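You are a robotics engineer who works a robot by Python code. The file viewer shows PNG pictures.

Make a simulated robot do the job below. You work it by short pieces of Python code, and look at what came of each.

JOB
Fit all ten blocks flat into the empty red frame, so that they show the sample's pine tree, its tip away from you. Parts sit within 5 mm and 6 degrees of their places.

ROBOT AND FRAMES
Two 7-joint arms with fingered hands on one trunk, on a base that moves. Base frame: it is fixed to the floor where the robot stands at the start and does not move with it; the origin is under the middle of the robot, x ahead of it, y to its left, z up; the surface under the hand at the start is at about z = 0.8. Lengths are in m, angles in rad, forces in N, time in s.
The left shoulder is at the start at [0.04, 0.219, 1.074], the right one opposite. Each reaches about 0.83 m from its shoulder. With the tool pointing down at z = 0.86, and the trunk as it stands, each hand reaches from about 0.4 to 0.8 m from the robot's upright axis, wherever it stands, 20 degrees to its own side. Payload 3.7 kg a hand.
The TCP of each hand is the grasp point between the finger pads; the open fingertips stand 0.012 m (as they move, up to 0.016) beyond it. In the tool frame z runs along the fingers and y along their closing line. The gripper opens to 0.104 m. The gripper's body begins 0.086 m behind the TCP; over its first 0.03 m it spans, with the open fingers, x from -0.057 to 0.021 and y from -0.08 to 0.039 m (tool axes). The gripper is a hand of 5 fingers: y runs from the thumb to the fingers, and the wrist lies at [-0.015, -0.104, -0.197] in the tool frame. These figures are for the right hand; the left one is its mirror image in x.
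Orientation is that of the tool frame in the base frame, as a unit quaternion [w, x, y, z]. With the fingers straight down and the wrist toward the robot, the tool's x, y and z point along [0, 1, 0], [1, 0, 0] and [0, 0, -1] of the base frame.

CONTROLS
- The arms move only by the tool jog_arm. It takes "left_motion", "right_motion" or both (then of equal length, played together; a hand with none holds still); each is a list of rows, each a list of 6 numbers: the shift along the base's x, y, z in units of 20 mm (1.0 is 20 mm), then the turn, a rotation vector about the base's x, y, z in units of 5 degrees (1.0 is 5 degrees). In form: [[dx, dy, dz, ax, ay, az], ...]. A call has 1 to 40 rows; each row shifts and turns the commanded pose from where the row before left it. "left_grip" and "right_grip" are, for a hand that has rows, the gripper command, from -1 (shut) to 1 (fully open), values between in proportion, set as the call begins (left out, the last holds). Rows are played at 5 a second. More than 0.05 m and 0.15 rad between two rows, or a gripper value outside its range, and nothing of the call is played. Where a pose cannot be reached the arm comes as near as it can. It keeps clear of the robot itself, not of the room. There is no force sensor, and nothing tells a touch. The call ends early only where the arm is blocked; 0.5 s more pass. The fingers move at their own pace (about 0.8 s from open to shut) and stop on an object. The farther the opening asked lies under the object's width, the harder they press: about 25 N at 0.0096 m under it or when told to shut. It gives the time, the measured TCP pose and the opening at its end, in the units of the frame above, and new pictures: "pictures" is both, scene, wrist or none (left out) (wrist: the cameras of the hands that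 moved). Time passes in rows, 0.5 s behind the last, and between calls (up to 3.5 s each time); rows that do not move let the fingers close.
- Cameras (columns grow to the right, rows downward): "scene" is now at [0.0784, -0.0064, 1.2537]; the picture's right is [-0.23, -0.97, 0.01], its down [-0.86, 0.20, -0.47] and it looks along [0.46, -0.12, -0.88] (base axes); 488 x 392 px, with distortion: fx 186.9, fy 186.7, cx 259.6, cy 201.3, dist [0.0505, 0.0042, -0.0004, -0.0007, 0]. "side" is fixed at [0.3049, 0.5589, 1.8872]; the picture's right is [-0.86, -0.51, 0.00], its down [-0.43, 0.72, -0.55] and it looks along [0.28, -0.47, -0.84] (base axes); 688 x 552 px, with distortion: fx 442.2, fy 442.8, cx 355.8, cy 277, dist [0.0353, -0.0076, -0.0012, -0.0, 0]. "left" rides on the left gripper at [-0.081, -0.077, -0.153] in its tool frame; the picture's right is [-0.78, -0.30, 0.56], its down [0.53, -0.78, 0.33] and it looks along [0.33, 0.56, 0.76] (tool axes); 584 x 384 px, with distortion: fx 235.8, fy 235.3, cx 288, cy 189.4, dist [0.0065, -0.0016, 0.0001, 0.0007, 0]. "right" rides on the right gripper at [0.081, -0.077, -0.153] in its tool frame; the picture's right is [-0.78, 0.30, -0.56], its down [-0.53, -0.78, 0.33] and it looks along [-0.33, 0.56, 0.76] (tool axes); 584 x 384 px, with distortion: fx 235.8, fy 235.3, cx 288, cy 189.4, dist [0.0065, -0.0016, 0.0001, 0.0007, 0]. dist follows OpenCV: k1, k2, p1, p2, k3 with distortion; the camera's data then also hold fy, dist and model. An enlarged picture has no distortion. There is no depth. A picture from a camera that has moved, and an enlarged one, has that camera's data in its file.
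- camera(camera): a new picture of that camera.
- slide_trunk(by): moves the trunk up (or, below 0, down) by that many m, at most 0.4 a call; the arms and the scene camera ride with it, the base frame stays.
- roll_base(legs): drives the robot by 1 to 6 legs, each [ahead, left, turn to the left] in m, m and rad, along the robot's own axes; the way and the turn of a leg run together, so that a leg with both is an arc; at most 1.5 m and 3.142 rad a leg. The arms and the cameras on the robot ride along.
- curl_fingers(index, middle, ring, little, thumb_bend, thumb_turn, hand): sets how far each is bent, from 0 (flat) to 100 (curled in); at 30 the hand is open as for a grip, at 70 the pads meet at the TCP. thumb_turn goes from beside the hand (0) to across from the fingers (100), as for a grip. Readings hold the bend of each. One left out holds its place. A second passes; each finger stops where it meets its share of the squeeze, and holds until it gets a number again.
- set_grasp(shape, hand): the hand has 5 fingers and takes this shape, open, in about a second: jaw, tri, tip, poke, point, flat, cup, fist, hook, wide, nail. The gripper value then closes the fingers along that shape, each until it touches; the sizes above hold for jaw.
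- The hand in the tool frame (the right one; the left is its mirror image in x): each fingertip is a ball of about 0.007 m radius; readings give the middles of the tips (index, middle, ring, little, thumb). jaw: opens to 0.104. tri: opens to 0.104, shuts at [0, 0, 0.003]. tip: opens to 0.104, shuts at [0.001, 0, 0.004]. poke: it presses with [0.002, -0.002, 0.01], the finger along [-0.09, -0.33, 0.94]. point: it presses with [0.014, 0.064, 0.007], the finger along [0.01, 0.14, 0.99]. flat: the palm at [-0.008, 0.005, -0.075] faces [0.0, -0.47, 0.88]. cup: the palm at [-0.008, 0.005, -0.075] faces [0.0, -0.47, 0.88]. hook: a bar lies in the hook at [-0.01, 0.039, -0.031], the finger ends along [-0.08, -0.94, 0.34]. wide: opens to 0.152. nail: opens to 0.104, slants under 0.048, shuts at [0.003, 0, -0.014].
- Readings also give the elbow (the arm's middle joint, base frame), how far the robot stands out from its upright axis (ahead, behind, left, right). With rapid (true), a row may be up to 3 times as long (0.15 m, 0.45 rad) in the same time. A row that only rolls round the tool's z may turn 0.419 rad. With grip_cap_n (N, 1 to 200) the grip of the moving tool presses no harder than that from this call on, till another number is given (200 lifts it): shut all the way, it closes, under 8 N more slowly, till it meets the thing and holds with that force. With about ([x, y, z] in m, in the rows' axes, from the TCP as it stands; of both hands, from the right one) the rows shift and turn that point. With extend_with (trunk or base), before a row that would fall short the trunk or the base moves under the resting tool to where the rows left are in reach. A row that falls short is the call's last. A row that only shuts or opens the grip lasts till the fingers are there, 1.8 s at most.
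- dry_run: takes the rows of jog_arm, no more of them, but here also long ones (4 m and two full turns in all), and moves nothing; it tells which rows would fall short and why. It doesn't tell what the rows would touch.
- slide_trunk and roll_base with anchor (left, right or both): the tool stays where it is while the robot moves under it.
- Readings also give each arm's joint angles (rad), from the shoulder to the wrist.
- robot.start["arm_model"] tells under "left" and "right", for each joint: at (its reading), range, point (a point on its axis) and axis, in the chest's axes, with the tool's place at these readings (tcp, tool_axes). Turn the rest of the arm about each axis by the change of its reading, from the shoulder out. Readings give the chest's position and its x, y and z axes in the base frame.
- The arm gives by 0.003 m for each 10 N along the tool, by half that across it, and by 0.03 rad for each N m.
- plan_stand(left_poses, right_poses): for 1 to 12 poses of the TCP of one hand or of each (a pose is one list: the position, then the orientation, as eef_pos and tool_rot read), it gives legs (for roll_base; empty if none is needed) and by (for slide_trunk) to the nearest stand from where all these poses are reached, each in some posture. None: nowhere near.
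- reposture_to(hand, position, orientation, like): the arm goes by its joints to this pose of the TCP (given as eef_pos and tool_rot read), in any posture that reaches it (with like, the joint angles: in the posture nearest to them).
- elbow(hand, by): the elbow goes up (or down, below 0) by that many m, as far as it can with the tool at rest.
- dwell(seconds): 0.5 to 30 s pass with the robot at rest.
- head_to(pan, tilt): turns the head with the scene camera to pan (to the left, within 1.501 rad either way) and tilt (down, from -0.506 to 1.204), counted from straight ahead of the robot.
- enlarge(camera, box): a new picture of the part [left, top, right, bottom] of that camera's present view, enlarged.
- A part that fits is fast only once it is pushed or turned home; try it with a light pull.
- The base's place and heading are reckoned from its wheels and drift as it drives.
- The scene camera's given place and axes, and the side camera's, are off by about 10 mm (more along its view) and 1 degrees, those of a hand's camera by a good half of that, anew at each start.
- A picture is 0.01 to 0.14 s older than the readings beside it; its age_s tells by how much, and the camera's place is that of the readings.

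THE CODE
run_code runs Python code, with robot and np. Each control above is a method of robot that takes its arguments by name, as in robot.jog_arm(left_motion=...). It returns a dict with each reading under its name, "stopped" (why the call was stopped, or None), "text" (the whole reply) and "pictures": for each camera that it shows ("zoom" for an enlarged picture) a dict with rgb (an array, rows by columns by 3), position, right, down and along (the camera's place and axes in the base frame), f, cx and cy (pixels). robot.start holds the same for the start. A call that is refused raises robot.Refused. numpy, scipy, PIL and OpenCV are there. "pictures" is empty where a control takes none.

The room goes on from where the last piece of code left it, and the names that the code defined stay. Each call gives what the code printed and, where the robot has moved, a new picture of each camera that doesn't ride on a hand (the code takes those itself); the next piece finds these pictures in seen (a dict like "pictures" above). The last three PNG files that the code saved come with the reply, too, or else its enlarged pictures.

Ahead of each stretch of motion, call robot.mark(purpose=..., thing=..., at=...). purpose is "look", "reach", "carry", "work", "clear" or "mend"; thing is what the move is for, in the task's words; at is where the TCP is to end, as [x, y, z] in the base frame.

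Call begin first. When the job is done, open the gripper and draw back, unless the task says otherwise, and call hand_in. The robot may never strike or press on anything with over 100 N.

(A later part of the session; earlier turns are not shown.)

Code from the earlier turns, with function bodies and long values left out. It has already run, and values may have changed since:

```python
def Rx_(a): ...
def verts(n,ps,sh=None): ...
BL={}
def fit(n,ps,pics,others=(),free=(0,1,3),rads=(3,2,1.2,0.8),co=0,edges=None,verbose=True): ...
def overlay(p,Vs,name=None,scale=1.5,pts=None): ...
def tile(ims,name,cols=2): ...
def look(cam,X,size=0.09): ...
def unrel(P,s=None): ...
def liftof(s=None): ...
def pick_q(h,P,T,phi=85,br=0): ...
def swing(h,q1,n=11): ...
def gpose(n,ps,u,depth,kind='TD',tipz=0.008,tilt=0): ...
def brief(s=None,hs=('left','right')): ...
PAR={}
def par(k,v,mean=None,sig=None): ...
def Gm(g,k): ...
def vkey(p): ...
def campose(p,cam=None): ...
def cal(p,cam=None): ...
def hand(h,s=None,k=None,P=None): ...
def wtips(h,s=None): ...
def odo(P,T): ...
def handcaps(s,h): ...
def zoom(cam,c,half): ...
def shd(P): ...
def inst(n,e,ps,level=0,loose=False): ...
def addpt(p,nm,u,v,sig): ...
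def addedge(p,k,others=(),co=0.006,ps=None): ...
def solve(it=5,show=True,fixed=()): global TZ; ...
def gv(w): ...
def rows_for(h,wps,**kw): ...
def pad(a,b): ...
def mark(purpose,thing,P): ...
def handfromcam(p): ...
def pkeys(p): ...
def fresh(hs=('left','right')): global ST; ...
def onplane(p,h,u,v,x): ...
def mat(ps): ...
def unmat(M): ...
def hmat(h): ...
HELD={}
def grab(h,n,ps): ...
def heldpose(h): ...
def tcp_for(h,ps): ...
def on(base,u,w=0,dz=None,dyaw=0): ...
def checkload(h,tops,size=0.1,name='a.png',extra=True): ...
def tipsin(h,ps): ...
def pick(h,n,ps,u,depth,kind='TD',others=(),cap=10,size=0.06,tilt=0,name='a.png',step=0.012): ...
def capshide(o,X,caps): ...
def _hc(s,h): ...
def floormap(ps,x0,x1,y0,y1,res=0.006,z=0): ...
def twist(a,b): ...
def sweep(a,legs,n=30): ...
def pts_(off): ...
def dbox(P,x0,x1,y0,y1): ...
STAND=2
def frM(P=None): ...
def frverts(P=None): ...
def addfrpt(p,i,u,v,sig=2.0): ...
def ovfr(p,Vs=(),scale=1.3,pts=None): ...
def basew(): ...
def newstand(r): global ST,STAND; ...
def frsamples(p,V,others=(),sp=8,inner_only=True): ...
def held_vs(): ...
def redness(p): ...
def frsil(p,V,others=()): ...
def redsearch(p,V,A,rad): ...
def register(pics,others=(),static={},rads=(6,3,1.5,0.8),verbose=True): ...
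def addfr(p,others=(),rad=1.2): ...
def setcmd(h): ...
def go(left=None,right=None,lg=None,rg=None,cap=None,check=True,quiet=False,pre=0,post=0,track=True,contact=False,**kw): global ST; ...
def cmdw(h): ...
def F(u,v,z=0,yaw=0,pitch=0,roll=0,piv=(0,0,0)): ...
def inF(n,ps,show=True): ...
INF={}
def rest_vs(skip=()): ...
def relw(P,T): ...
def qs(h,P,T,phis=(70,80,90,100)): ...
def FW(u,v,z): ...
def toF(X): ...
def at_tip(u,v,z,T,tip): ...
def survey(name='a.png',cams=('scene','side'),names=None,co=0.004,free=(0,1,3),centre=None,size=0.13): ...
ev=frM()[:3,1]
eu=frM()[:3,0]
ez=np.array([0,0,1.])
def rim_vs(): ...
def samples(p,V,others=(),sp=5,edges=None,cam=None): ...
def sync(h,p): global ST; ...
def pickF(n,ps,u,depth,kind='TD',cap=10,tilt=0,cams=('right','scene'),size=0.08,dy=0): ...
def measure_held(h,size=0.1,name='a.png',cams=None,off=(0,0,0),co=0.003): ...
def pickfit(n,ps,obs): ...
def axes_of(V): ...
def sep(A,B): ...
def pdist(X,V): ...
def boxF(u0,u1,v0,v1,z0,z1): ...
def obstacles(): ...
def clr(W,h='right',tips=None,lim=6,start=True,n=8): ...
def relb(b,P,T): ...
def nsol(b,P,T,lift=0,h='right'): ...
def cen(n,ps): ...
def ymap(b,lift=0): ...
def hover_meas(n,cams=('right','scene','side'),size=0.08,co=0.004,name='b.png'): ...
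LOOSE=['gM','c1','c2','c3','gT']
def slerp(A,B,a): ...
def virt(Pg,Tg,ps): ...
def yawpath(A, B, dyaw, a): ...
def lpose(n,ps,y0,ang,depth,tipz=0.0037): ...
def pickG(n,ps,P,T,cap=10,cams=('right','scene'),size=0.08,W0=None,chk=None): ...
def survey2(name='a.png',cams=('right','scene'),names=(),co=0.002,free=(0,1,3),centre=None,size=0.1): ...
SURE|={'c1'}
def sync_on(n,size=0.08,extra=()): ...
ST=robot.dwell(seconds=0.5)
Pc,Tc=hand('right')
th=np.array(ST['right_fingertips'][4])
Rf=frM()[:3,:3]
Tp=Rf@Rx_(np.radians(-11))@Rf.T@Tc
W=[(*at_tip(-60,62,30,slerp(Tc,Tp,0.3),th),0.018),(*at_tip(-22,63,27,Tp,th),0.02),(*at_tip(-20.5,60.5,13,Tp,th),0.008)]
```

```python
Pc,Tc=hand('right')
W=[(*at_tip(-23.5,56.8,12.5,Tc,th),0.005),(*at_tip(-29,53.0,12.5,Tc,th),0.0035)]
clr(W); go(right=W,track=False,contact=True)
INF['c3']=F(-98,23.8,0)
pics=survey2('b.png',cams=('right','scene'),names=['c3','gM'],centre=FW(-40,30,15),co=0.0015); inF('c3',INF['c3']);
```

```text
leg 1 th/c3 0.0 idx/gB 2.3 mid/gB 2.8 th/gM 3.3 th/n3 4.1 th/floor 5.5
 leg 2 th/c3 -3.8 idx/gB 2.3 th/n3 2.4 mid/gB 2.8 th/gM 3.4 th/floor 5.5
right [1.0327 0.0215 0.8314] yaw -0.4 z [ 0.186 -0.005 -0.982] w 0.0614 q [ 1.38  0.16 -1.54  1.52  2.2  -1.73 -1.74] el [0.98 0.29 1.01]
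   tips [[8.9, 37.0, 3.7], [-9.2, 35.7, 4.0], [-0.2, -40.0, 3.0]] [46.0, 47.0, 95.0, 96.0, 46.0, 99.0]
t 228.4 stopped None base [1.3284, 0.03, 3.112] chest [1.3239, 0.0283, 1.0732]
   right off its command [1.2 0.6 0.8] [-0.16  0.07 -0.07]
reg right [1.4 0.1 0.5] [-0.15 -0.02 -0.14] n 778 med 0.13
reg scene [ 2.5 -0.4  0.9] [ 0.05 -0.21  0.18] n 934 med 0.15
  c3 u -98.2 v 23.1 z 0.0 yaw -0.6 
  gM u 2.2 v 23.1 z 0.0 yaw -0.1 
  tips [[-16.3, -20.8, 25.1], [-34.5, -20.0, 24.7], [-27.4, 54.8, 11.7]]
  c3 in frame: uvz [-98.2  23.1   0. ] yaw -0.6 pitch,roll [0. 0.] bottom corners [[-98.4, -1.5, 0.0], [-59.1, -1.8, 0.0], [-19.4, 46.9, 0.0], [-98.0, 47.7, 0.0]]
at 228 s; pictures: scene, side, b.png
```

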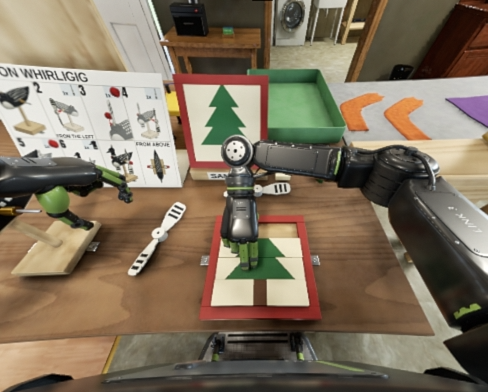

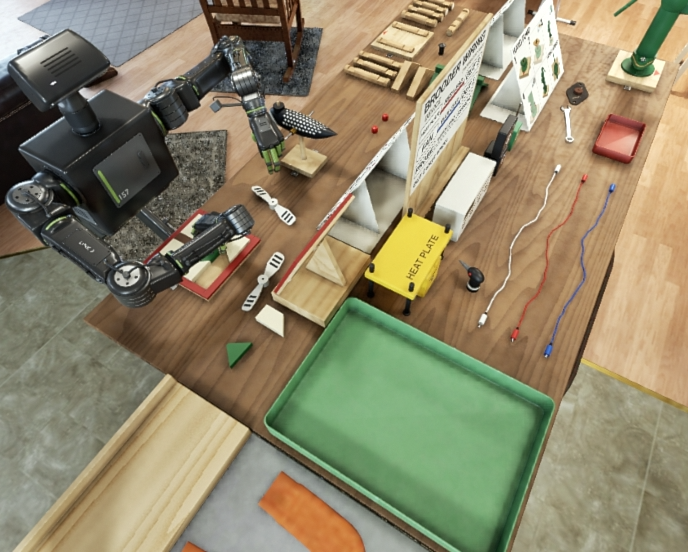

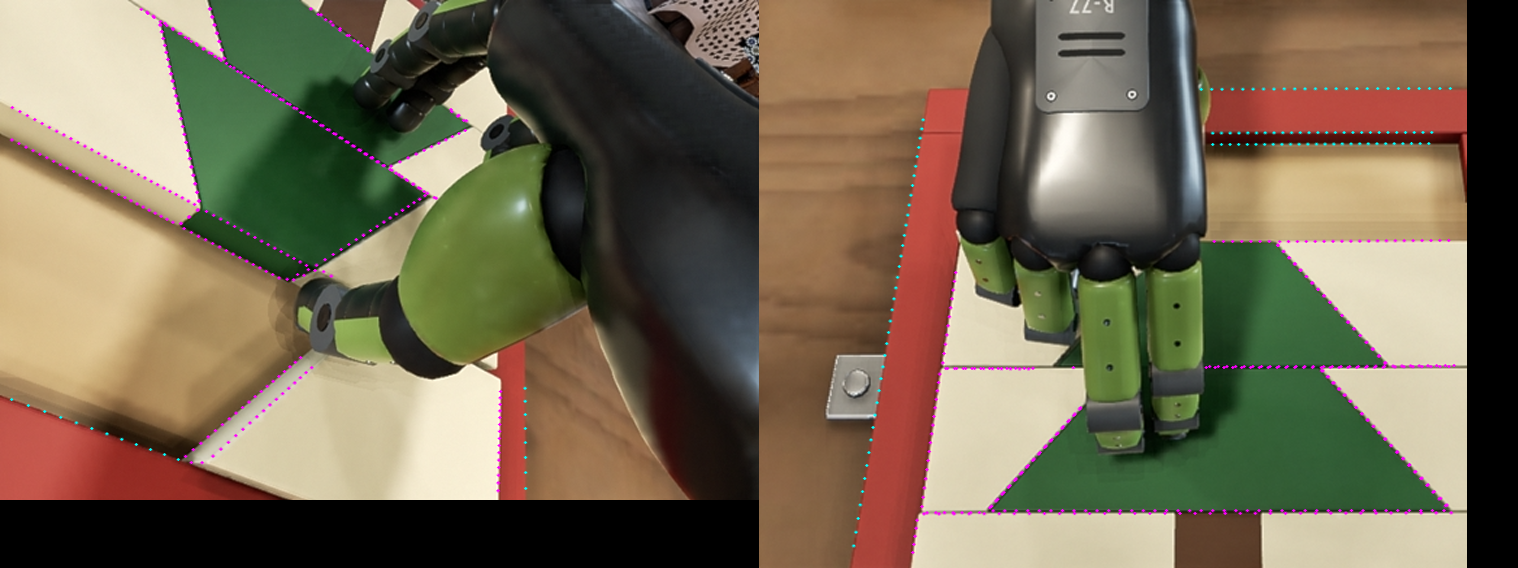

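```python
SURE|={'c3'}
Pg,Tg,s_=lpose('c2',BL['c2'],16,18.5,0.0042); print(Pg,s_)
Pc,Tc=hand('right'); Ph=Pg+[0,0,0.022]; Ph2=Ph+[0.025,0.015,0.022]
P1=Pc+0.004*ev+0.003*eu+0.012*ez; P2=Pc+0.012*ev+0.04*ez+0.02*eu
W=[(P1,Tc,0.014),(P2,yawpath(Tc,Tg,-163.5,0.08),0.032),(np.array([0.95,0.195,0.885]),yawpath(Tc,Tg,-163.5,0.58),0.04),(Ph2,Tg,0.04),(Ph,Tg,0.018)]
clr(W,tips=[[0.008,0.052,0.003],[-0.009,0.052,0.004],[0,-0.053,0.002]]); print(len(rows_for('right',W,ang=8.5)))
mark('reach','cream block c2',Pg)
go(right=W,rg=gv(0.090),track=False,ang=8.5)
pics=survey2('a.png',cams=('scene','side'),names=list(INF),co=0.001,size=0.13)
p=sync_on('c2'); ph=look('scene',verts('c2',BL['c2']).mean(0),0.08); psd=look('side',verts('c2',BL['c2']).mean(0),0.08)
tile([overlay(x,[verts('c2',BL['c2'])],scale=s,pts=wtips('right')) for x,s in ((p,1.2),(ph,1.3),(psd,0.95))],'b.png')
```

```text
[0.79548489 0.18643335 0.81815468] 85.63553482869192
 leg 1 th/n3 -5.3 th/floor 4.8 mid/gB 5.1 idx/gB 6.0
 leg 2 th/n3 2.7
 leg 3 
 leg 4 
 leg 5 
25
right [0.7431 0.139  0.8377] yaw -165.4 z [-0.004 -0.007 -1.   ] w 0.0911 q [ 1.61  0.57 -1.74  1.59  1.09 -0.96  0.93] el [1.02 0.41 1.08]
   tips [[9.1, 51.5, 4.0], [-7.8, 52.6, 3.8], [-0.5, -52.8, 3.3]] [35.0, 35.0, 95.0, 96.0, 35.0, 98.0]
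t 233.9 stopped None base [1.3284, 0.03, 3.112] chest [1.3241, 0.0294, 1.0713]
   right off its command [ 1.8  1.4 -1.1] [-0.02  0.05  0.04]
reg scene [-0.2  0.1  0.6] [ 0.1   0.03 -0.05] n 444 med 0.05
  bar u -0.3 v -75.7 z 0.0 yaw 0.0 
  gB u -0.0 v -25.9 z 0.0 yaw -0.3 
  n3 u -99.7 v 75.6 z 0.0 yaw -0.1 
  n2 u 98.7 v -25.6 z 0.0 yaw 0.4 
  n1 u -98.9 v -25.6 z 0.0 yaw -0.3 
  gM u 1.1 v 23.7 z 0.0 yaw 0.4 
  c1 u 100.2 v 23.1 z 0.0 yaw 0.2 
  c3 u -98.3 v 23.9 z 0.0 yaw -1.1 
  tips [[59.7, 356.3, 24.4], [75.6, 362.2, 24.5], [98.6, 259.1, 24.5]]
sync [-0.5 -0.7 -2.9] [ 0.01 -0.02 -0.01] tips [[-79.0, -21.7, 34.5], [-85.5, -6.0, 34.6], [16.8, 20.7, 34.6]]
at 234 s; pictures: scene, side, a.png, b.png
```

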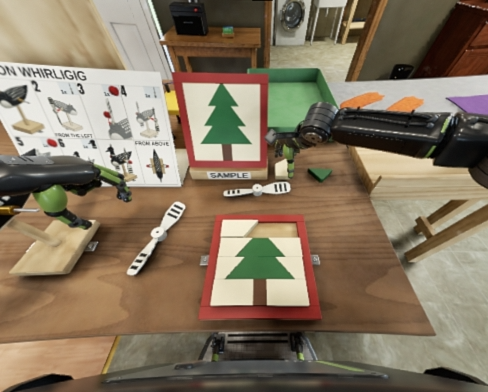

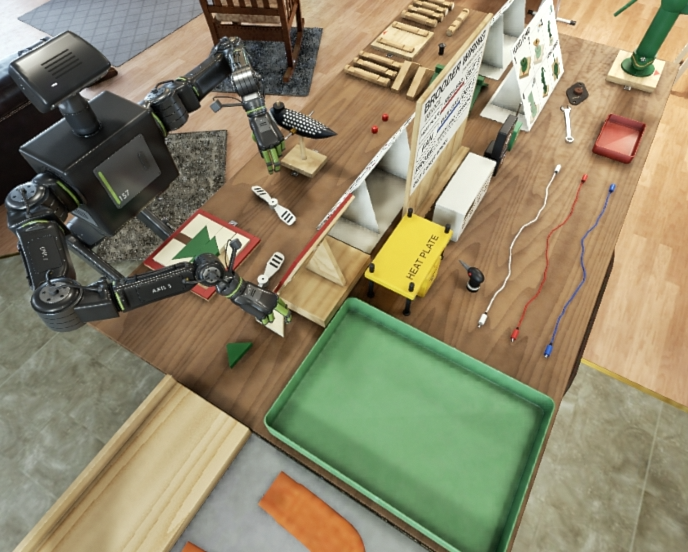

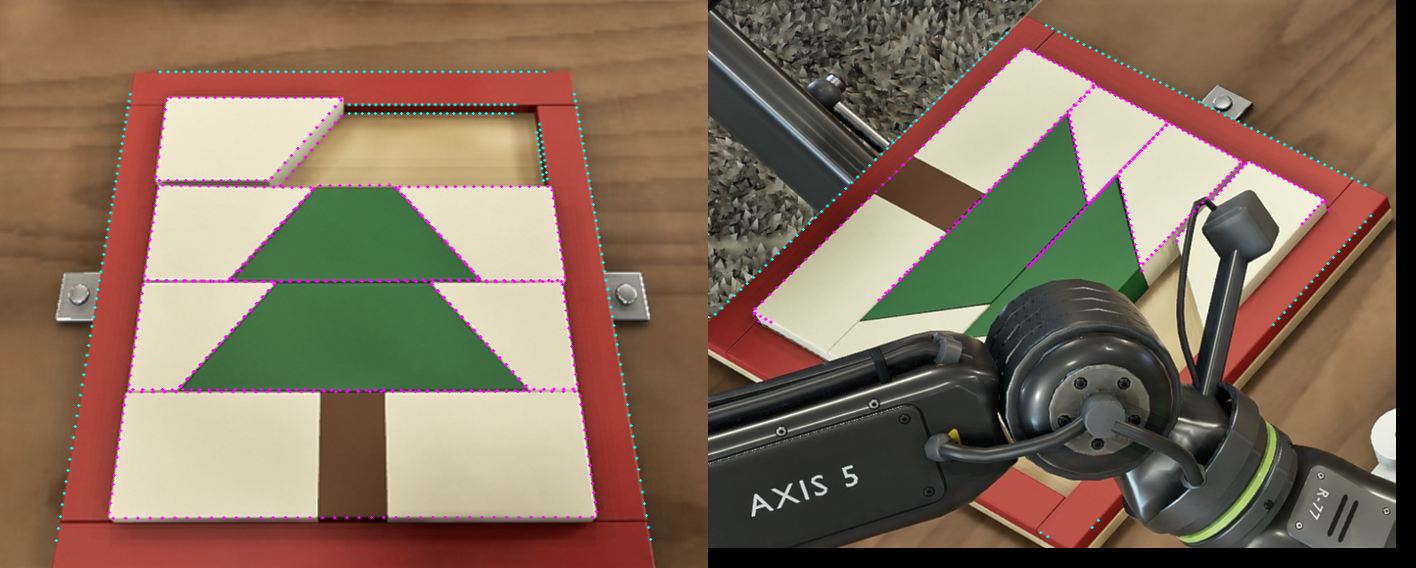

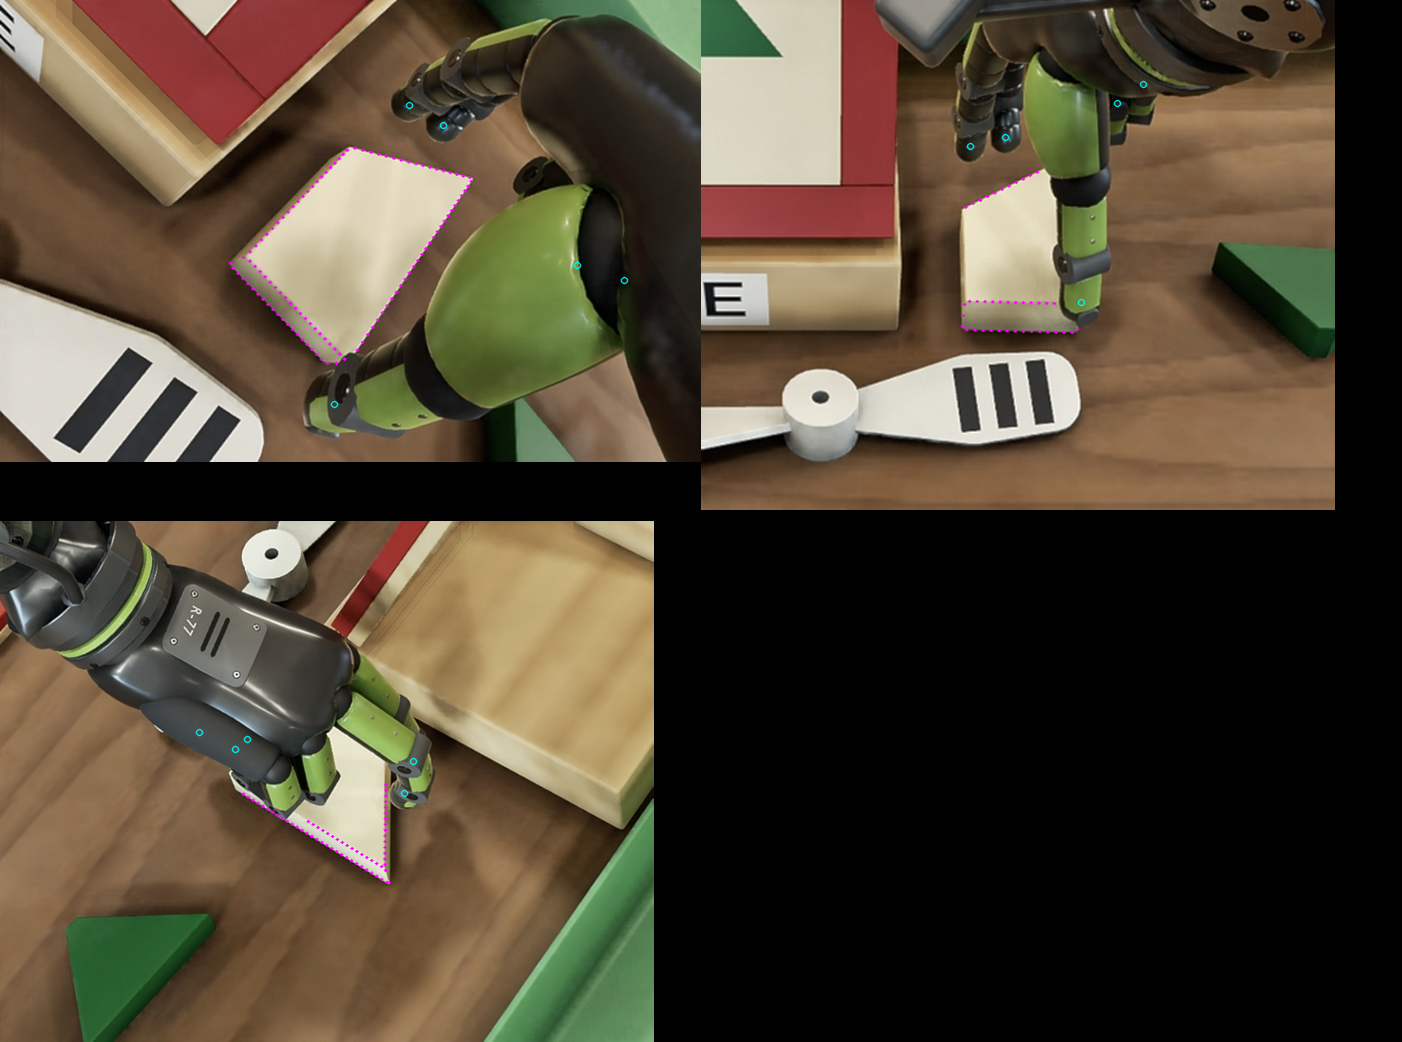

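```python
Pg,Tg,s_=lpose('c2',BL['c2'],15.5,18.5,0.0042)
go(right=[(Pg+[0,0,0.007],Tg,0.015),(Pg,Tg,0.007)],track=False)
p=sync_on('c2'); v_=PAR[pkeys(p)[-1]].copy(); tb=tipsin('right',BL['c2'])*1000
assert 10<tb[:,2].min() and tb[:,2].max()<15 and tb[2,1]<22.5
go(right=[],rg=-1,cap=10)
pics=[look(c,verts('c2',BL['c2']).mean(0),0.08) for c in ('right','scene','side')]
PAR[pkeys(pics[0])[-1]][:]=v_; sync('right',pics[0])
stat={k:INF[k] for k in SURE}; stat['gT']=BL['gT']
register([pics[1],look('scene',frM()[:3,3],0.14)],[verts('c2',BL['c2'])],static=stat)
q=fit('c2',BL['c2'],pics,[],co=0.004,rads=(2,1.2,0.8)); print(((q-BL['c2'])[:2]*1000).round(1),(tipsin('right',q)*1000).round(1).tolist())
tile([overlay(x,[verts('c2',q)],scale=s,pts=wtips('right')) for x,s in zip(pics,(1.2,1.3,0.95))],'b.png')
```

```text
right [0.7394 0.1368 0.8184] yaw -165.2 z [-0.003  0.001 -1.   ] w 0.0911 q [ 1.58  0.55 -1.77  1.56  1.06 -0.94  0.95] el [1.01 0.41 1.07]
   tips [[9.1, 51.5, 4.0], [-7.8, 52.6, 3.8], [-0.5, -52.8, 3.3]] [35.0, 35.0, 95.0, 96.0, 35.0, 98.0]
t 234.8 stopped None base [1.3284, 0.03, 3.112] chest [1.3242, 0.0295, 1.0717]
   right off its command [-0.6  0.8  1. ] [0.04 0.21 0.24]
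sync [-1.2 -2.7  0.3] [-1.06 -0.01 -0.  ] tips [[-83.1, -22.6, 11.4], [-89.4, -6.9, 11.7], [13.0, 18.9, 13.4]]
right [0.7393 0.1366 0.818 ] yaw -165.2 z [-0.003  0.001 -1.   ] w 0.0761 q [ 1.58  0.55 -1.77  1.56  1.06 -0.94  0.95] el [1.02 0.41 1.07]
   tips [[8.0, 40.3, 4.2], [-9.6, 44.4, 4.0], [-0.6, -46.8, 2.9]] [44.0, 42.0, 95.0, 96.0, 39.0, 99.0]
t 236.1 stopped None base [1.3284, 0.03, 3.112] chest [1.3242, 0.0294, 1.0716]
reg scene [-0.1 -0.5  1. ] [ 0.03  0.03 -0.07] n 872 med 0.12
c2 [0.8326 0.184  0.8016] [87.6 -0.   0. ]  right n114/131 med0.18 scene n37/38 med0.12 side n53/53 med0.20
[2.6 1.1] [[-75.3, -20.0, 10.9], [-84.8, -4.6, 11.2], [4.5, 15.8, 13.3]]
at 237 s; pictures: scene, side, b.png
```

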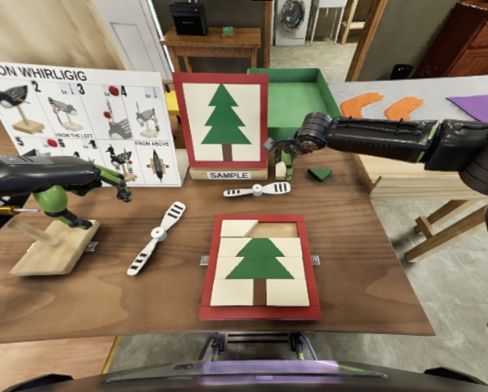

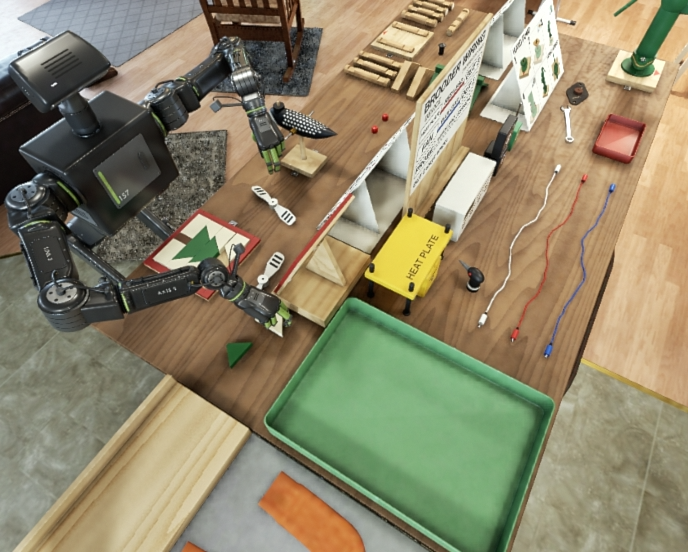

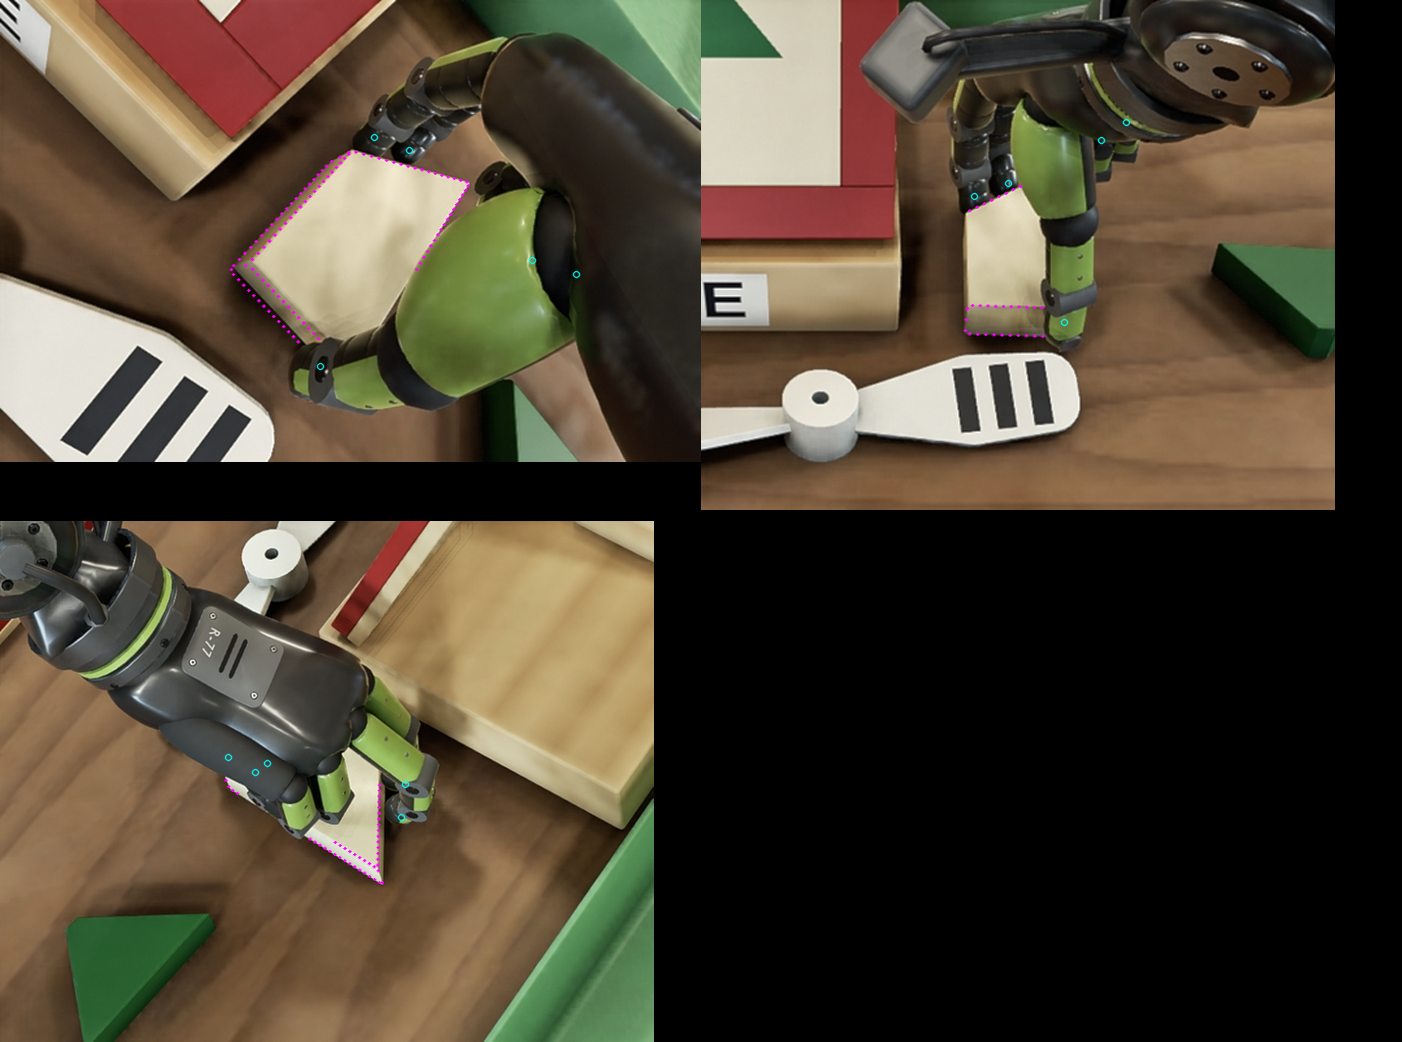

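```python
ST=robot.dwell(seconds=0.5); ST['G']=STAND; fresh(); brief(hs=('right',))
pics=[look(c,verts('c2',q).mean(0),0.07) for c in ('right','scene','side')]
register([pics[1],look('scene',frM()[:3,3],0.14)],[verts('c2',q)],static=stat)
q=fit('c2',q,pics[1:],[],co=0.002,rads=(2,1.2,0.8)); BL['c2']=q
p=sync_on('c2',0.08)
tile([overlay(x,[verts('c2',q)],scale=s,pts=wtips('right')) for x,s in zip([p]+pics[1:],(1.5,1.5,1.1))],'b.png')
```

```text
right [0.7395 0.1366 0.8179] yaw -165.2 z [-0.003  0.001 -1.   ] w 0.0735 q [ 1.58  0.55 -1.77  1.56  1.06 -0.94  0.95] el [1.02 0.41 1.07]
   tips [[9.0, 35.0, 4.1], [-9.0, 43.0, 3.7], [0.1, -48.2, 2.9]] [50.0, 43.0, 95.0, 96.0, 38.0, 99.0]
t 237.0 stopped None base [1.3284, 0.03, 3.112] chest [1.3242, 0.0294, 1.0716]
reg scene [-0.2 -0.5  1. ] [ 0.02  0.04 -0.07] n 875 med 0.12
c2 [0.834  0.1862 0.8016] [88.9 -0.   0. ]  scene n36/36 med0.06 side n62/64 med0.12
sync [-1.2 -2.2  0.3] [-0.94 -0.    0.  ] tips [[-71.5, -19.9, 11.0], [-84.5, -5.1, 11.4], [5.3, 13.3, 13.1]]
at 237 s; pictures: scene, side, b.png
```

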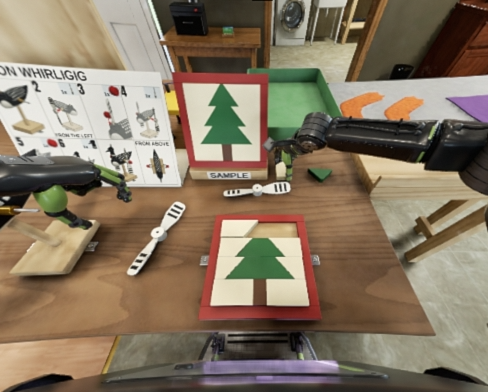

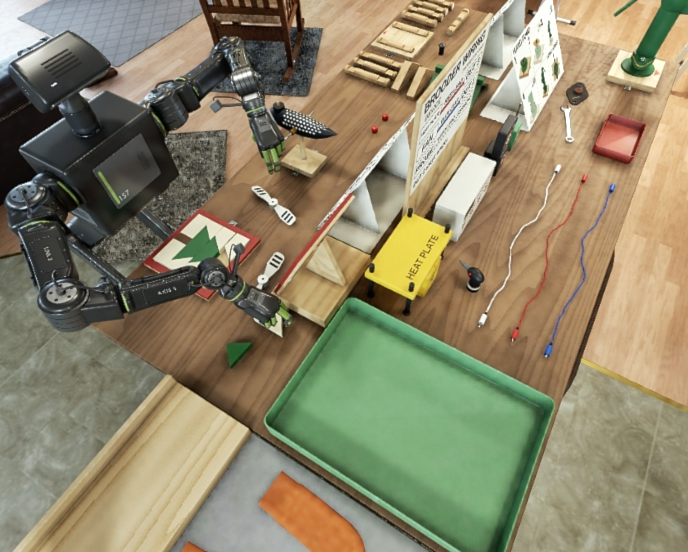

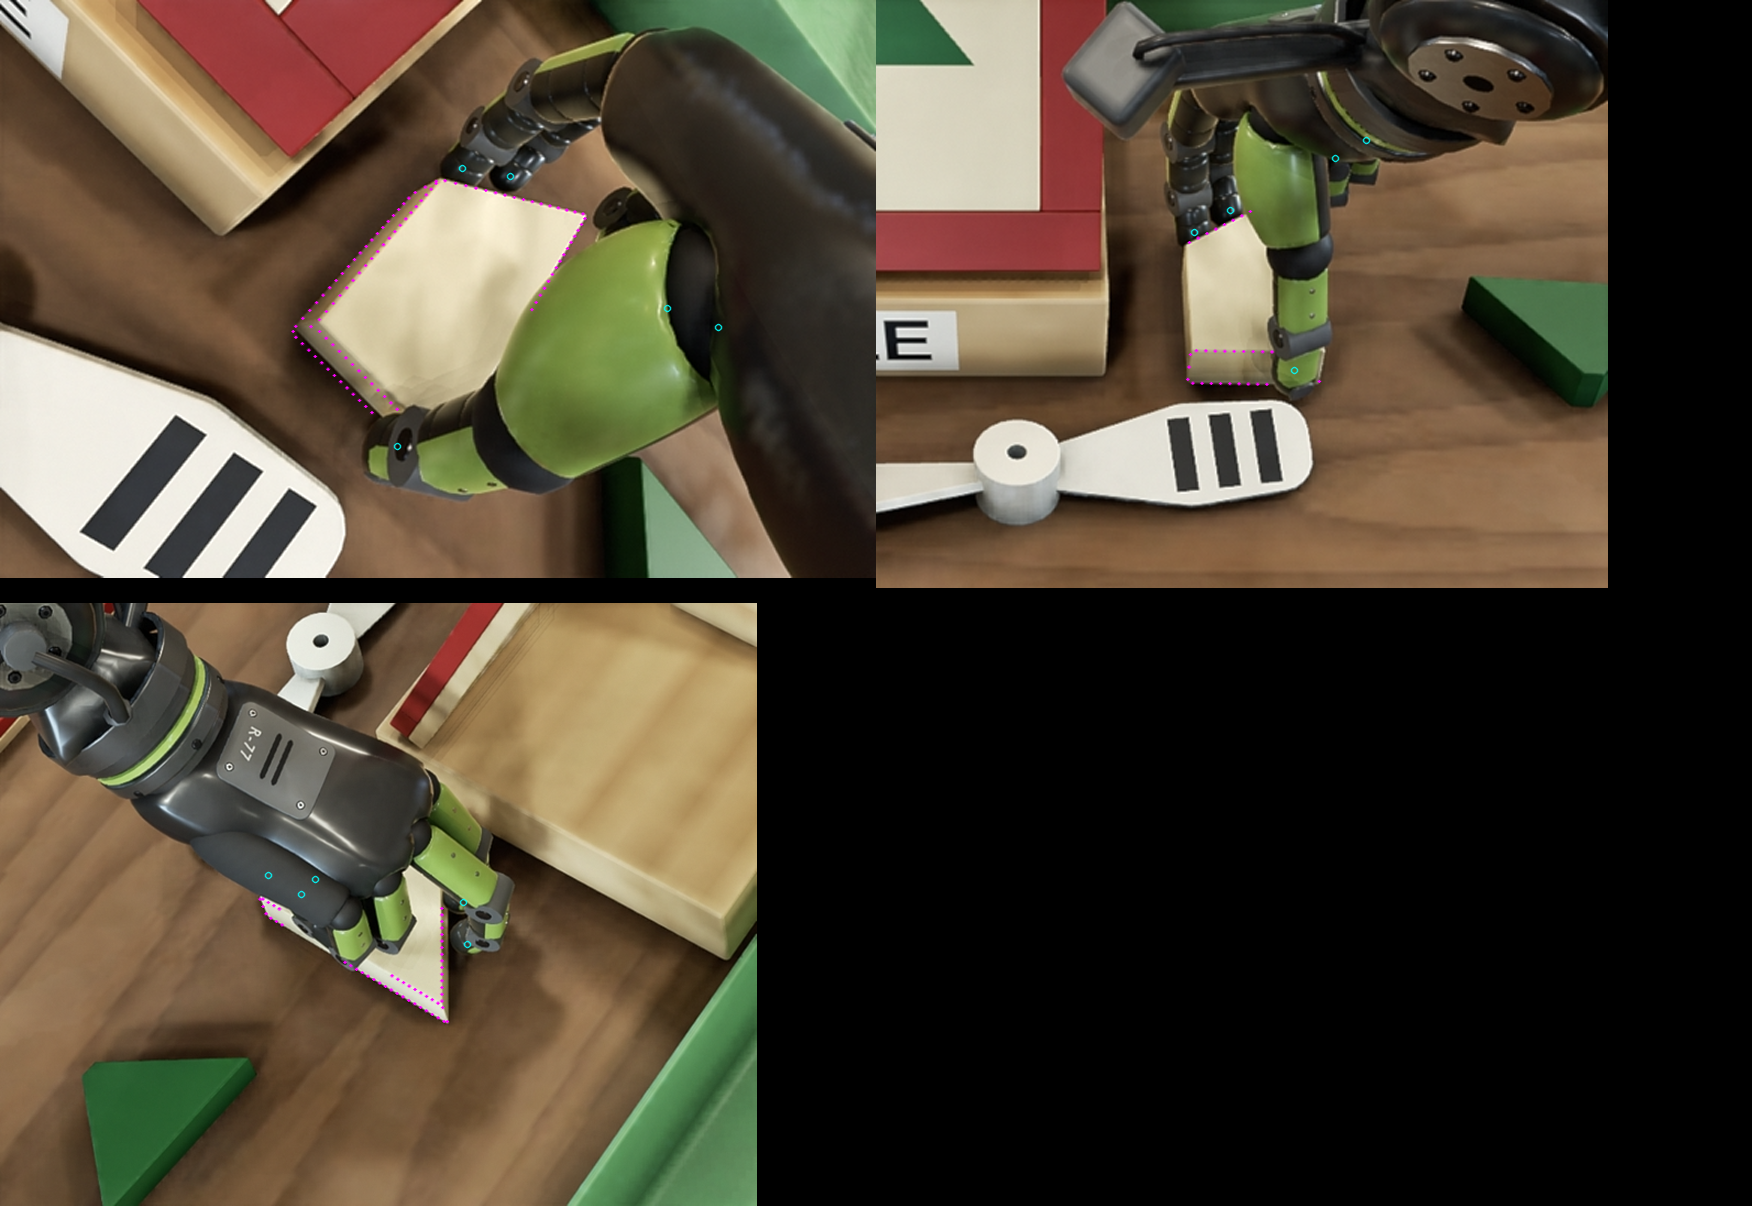

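```python
PAR[pkeys(p)[-1]][:]=[-0.0005,-0.0007,-0.0025,0,0,0]; sync('right',p); print((tipsin('right',BL['c2'])*1000).round(1).tolist())
grab('right','c2',BL['c2']); LOOSE.remove('c2')
Pc,Tc=hand('right'); mark('carry','cream block c2',tcp_for('right',F(99,75,6))[0])
go(right=[(Pc+[0,0,0.008],Tc,0.008)],rg=-1,cap=10,track=False,pre=1,contact=True)
pics=[look(c,verts('c2',heldpose('right')).mean(0),0.07) for c in ('right','scene','side')]
PAR[pkeys(pics[0])[-1]][:]=[-0.0005,-0.0007,-0.0025,0,0,0]; sync('right',pics[0])
register([pics[1],look('scene',frM()[:3,3],0.14)],held_vs(),static=stat)
ps=heldpose('right'); q=fit('c2',ps,pics,[],co=0.003,free=range(6),rads=(2,1.2,0.8)); print('vs expected',((q-ps)[:3]*1000).round(1),np.degrees((q-ps)[3:]).round(1),(tipsin('right',q)*1000).round(1).tolist())
tile([overlay(x,[verts('c2',q)],scale=s,pts=wtips('right')) for x,s in zip(pics,(1.5,1.5,1.1))],'b.png')
```

```text
[[-71.3, -21.2, 14.1], [-84.4, -6.6, 14.5], [5.2, 12.7, 15.1]]
right [0.7404 0.1361 0.8258] yaw -165.2 z [-0.003  0.001 -1.   ] w 0.0677 q [ 1.6   0.55 -1.76  1.56  1.08 -0.95  0.94] el [1.01 0.41 1.07]
   tips [[8.0, 32.3, 4.8], [-8.4, 39.2, 3.1], [0.1, -45.7, 2.5]] [51.0, 45.0, 100.0, 100.0, 41.0, 99.0]
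t 237.9 stopped None base [1.3284, 0.03, 3.112] chest [1.3242, 0.0294, 1.0716]
   right off its command [-0.1 -0.   0.1] [0.08 0.17 0.18]
reg scene [-0.3 -0.3  0.9] [ 0.03  0.05 -0.08] n 876 med 0.13
c2 [0.8318 0.1897 0.8094] [91.5  0.4 -0.5]  right n131/133 med0.23 scene n52/52 med0.24 side n79/81 med0.24
vs expected [-3.2  4.  -0.1] [ 2.6  0.3 -0.6] [[-66.6, -20.4, 14.2], [-77.6, -6.3, 16.0], [6.6, 7.8, 15.5]]
at 238 s; pictures: scene, side, b.png
```

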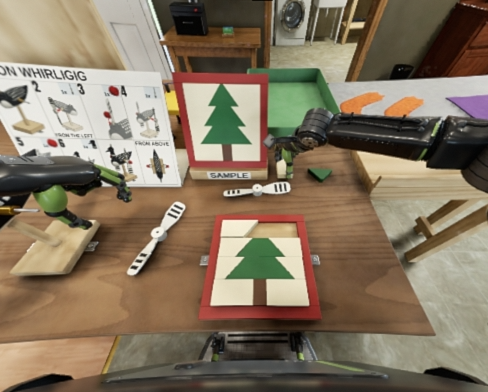

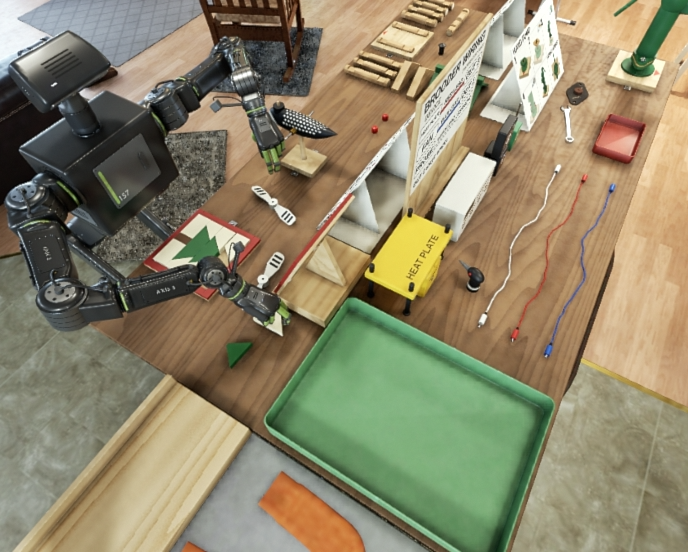

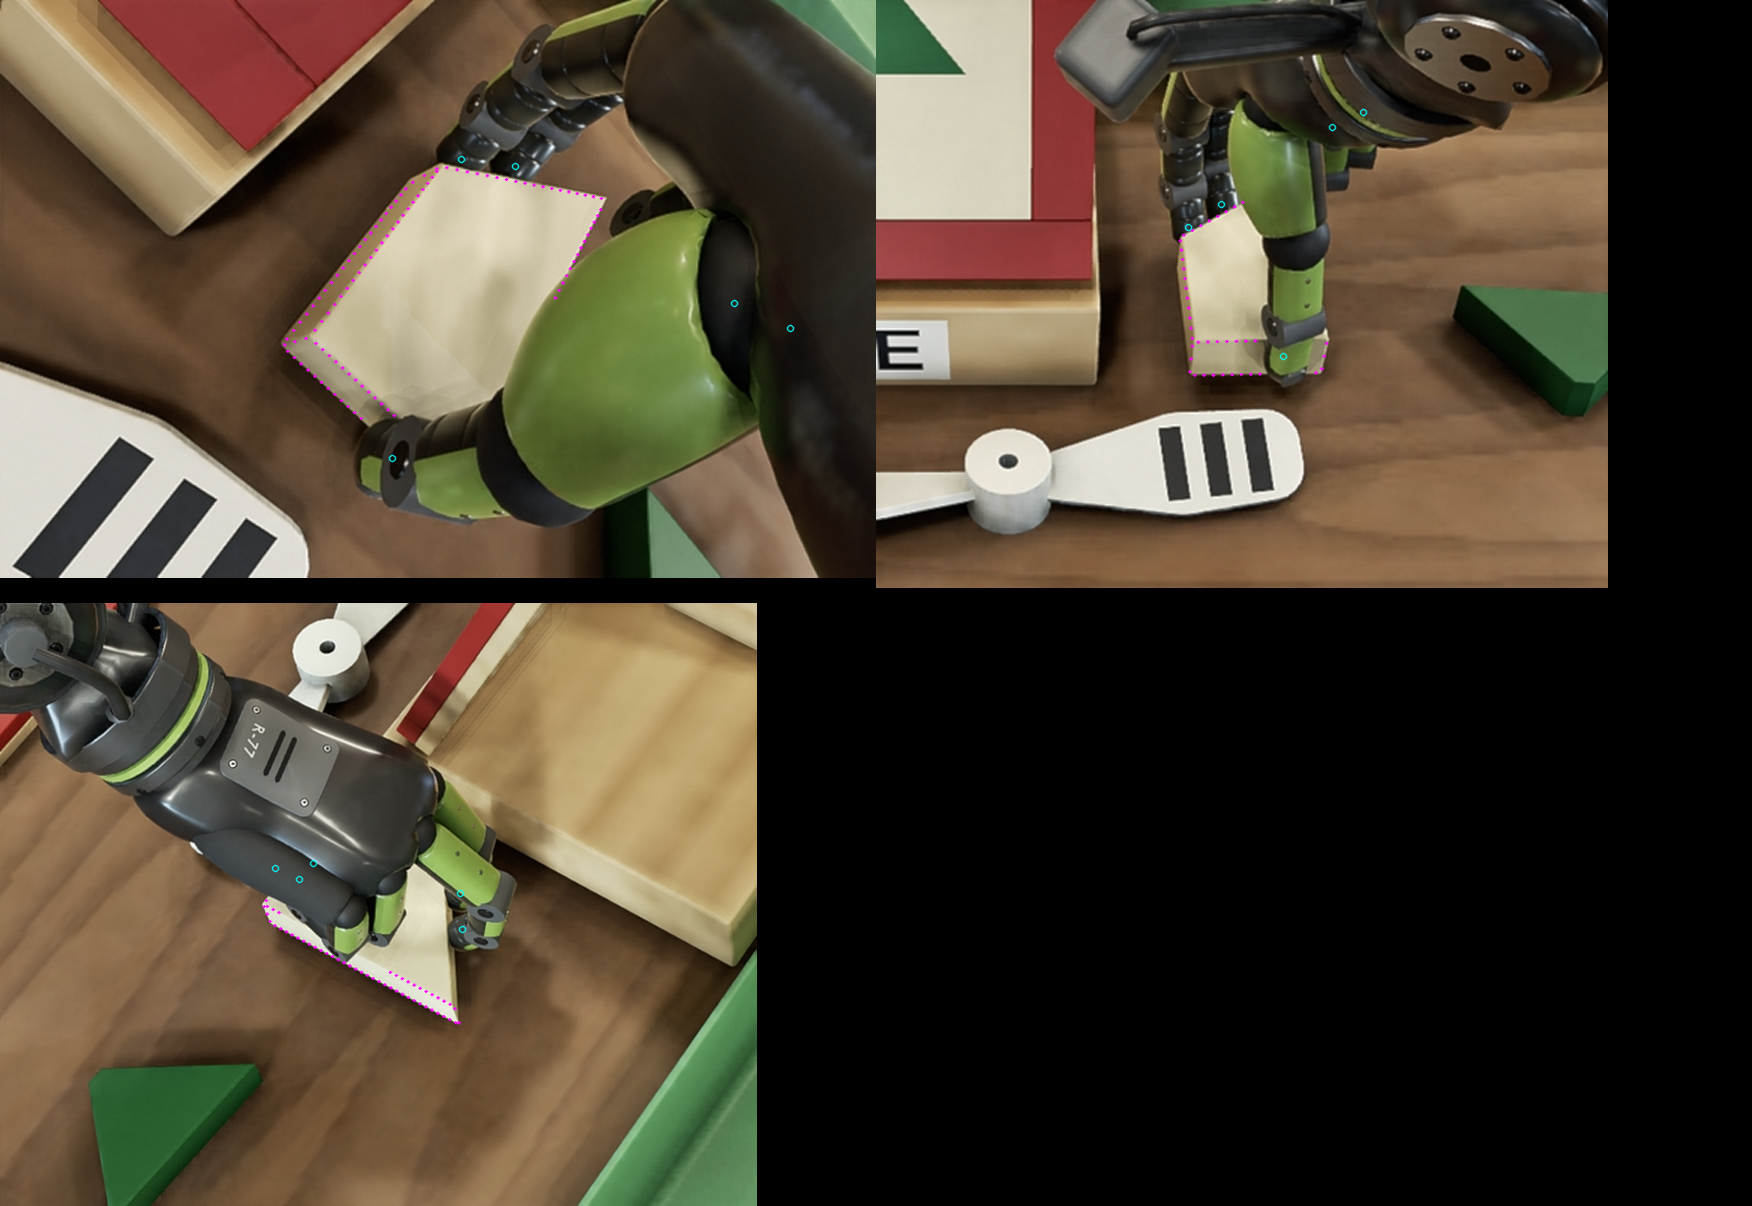

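```python
grab('right','c2',q)
ST=robot.dwell(seconds=1.0); ST['G']=STAND; fresh(); brief(hs=('right',))
pics=[look(c,verts('c2',heldpose('right')).mean(0),0.07) for c in ('right','scene','side')]
PAR[pkeys(pics[0])[-1]][:]=[-0.0005,-0.0007,-0.0025,0,0,0]; sync('right',pics[0])
register([pics[1],look('scene',frM()[:3,3],0.14)],held_vs(),static=stat)
ps=heldpose('right'); q=fit('c2',ps,pics,[],co=0.002,free=range(6),rads=(2,1.2,0.8)); print('vs expected',((q-ps)[:3]*1000).round(1),np.degrees((q-ps)[3:]).round(1),(tipsin('right',q)*1000).round(1).tolist())
tile([overlay(x,[verts('c2',q)],scale=s,pts=wtips('right')) for x,s in zip(pics,(1.2,1.3,0.95))],'b.png')
```

```text
right [0.7404 0.136  0.8259] yaw -165.2 z [-0.003  0.001 -1.   ] w 0.0677 q [ 1.6   0.55 -1.76  1.56  1.08 -0.95  0.94] el [1.01 0.41 1.07]
   tips [[8.0, 32.3, 4.8], [-8.4, 39.2, 3.1], [0.1, -45.7, 2.5]] [51.0, 45.0, 100.0, 100.0, 41.0, 99.0]
t 238.9 stopped None base [1.3284, 0.03, 3.112] chest [1.3241, 0.0294, 1.0716]
reg scene [-0.2 -0.4  0.9] [ 0.03  0.05 -0.06] n 883 med 0.12
c2 [0.8317 0.1898 0.8096] [91.6  0.8 -0.6]  right n130/133 med0.28 scene n52/52 med0.38 side n63/63 med0.14
vs expected [-0.1  0.2  0.2] [ 0.1  0.4 -0.1] [[-66.5, -20.3, 14.3], [-77.5, -6.3, 16.0], [6.7, 7.7, 15.2]]
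at 239 s; pictures: scene, side, b.png
```

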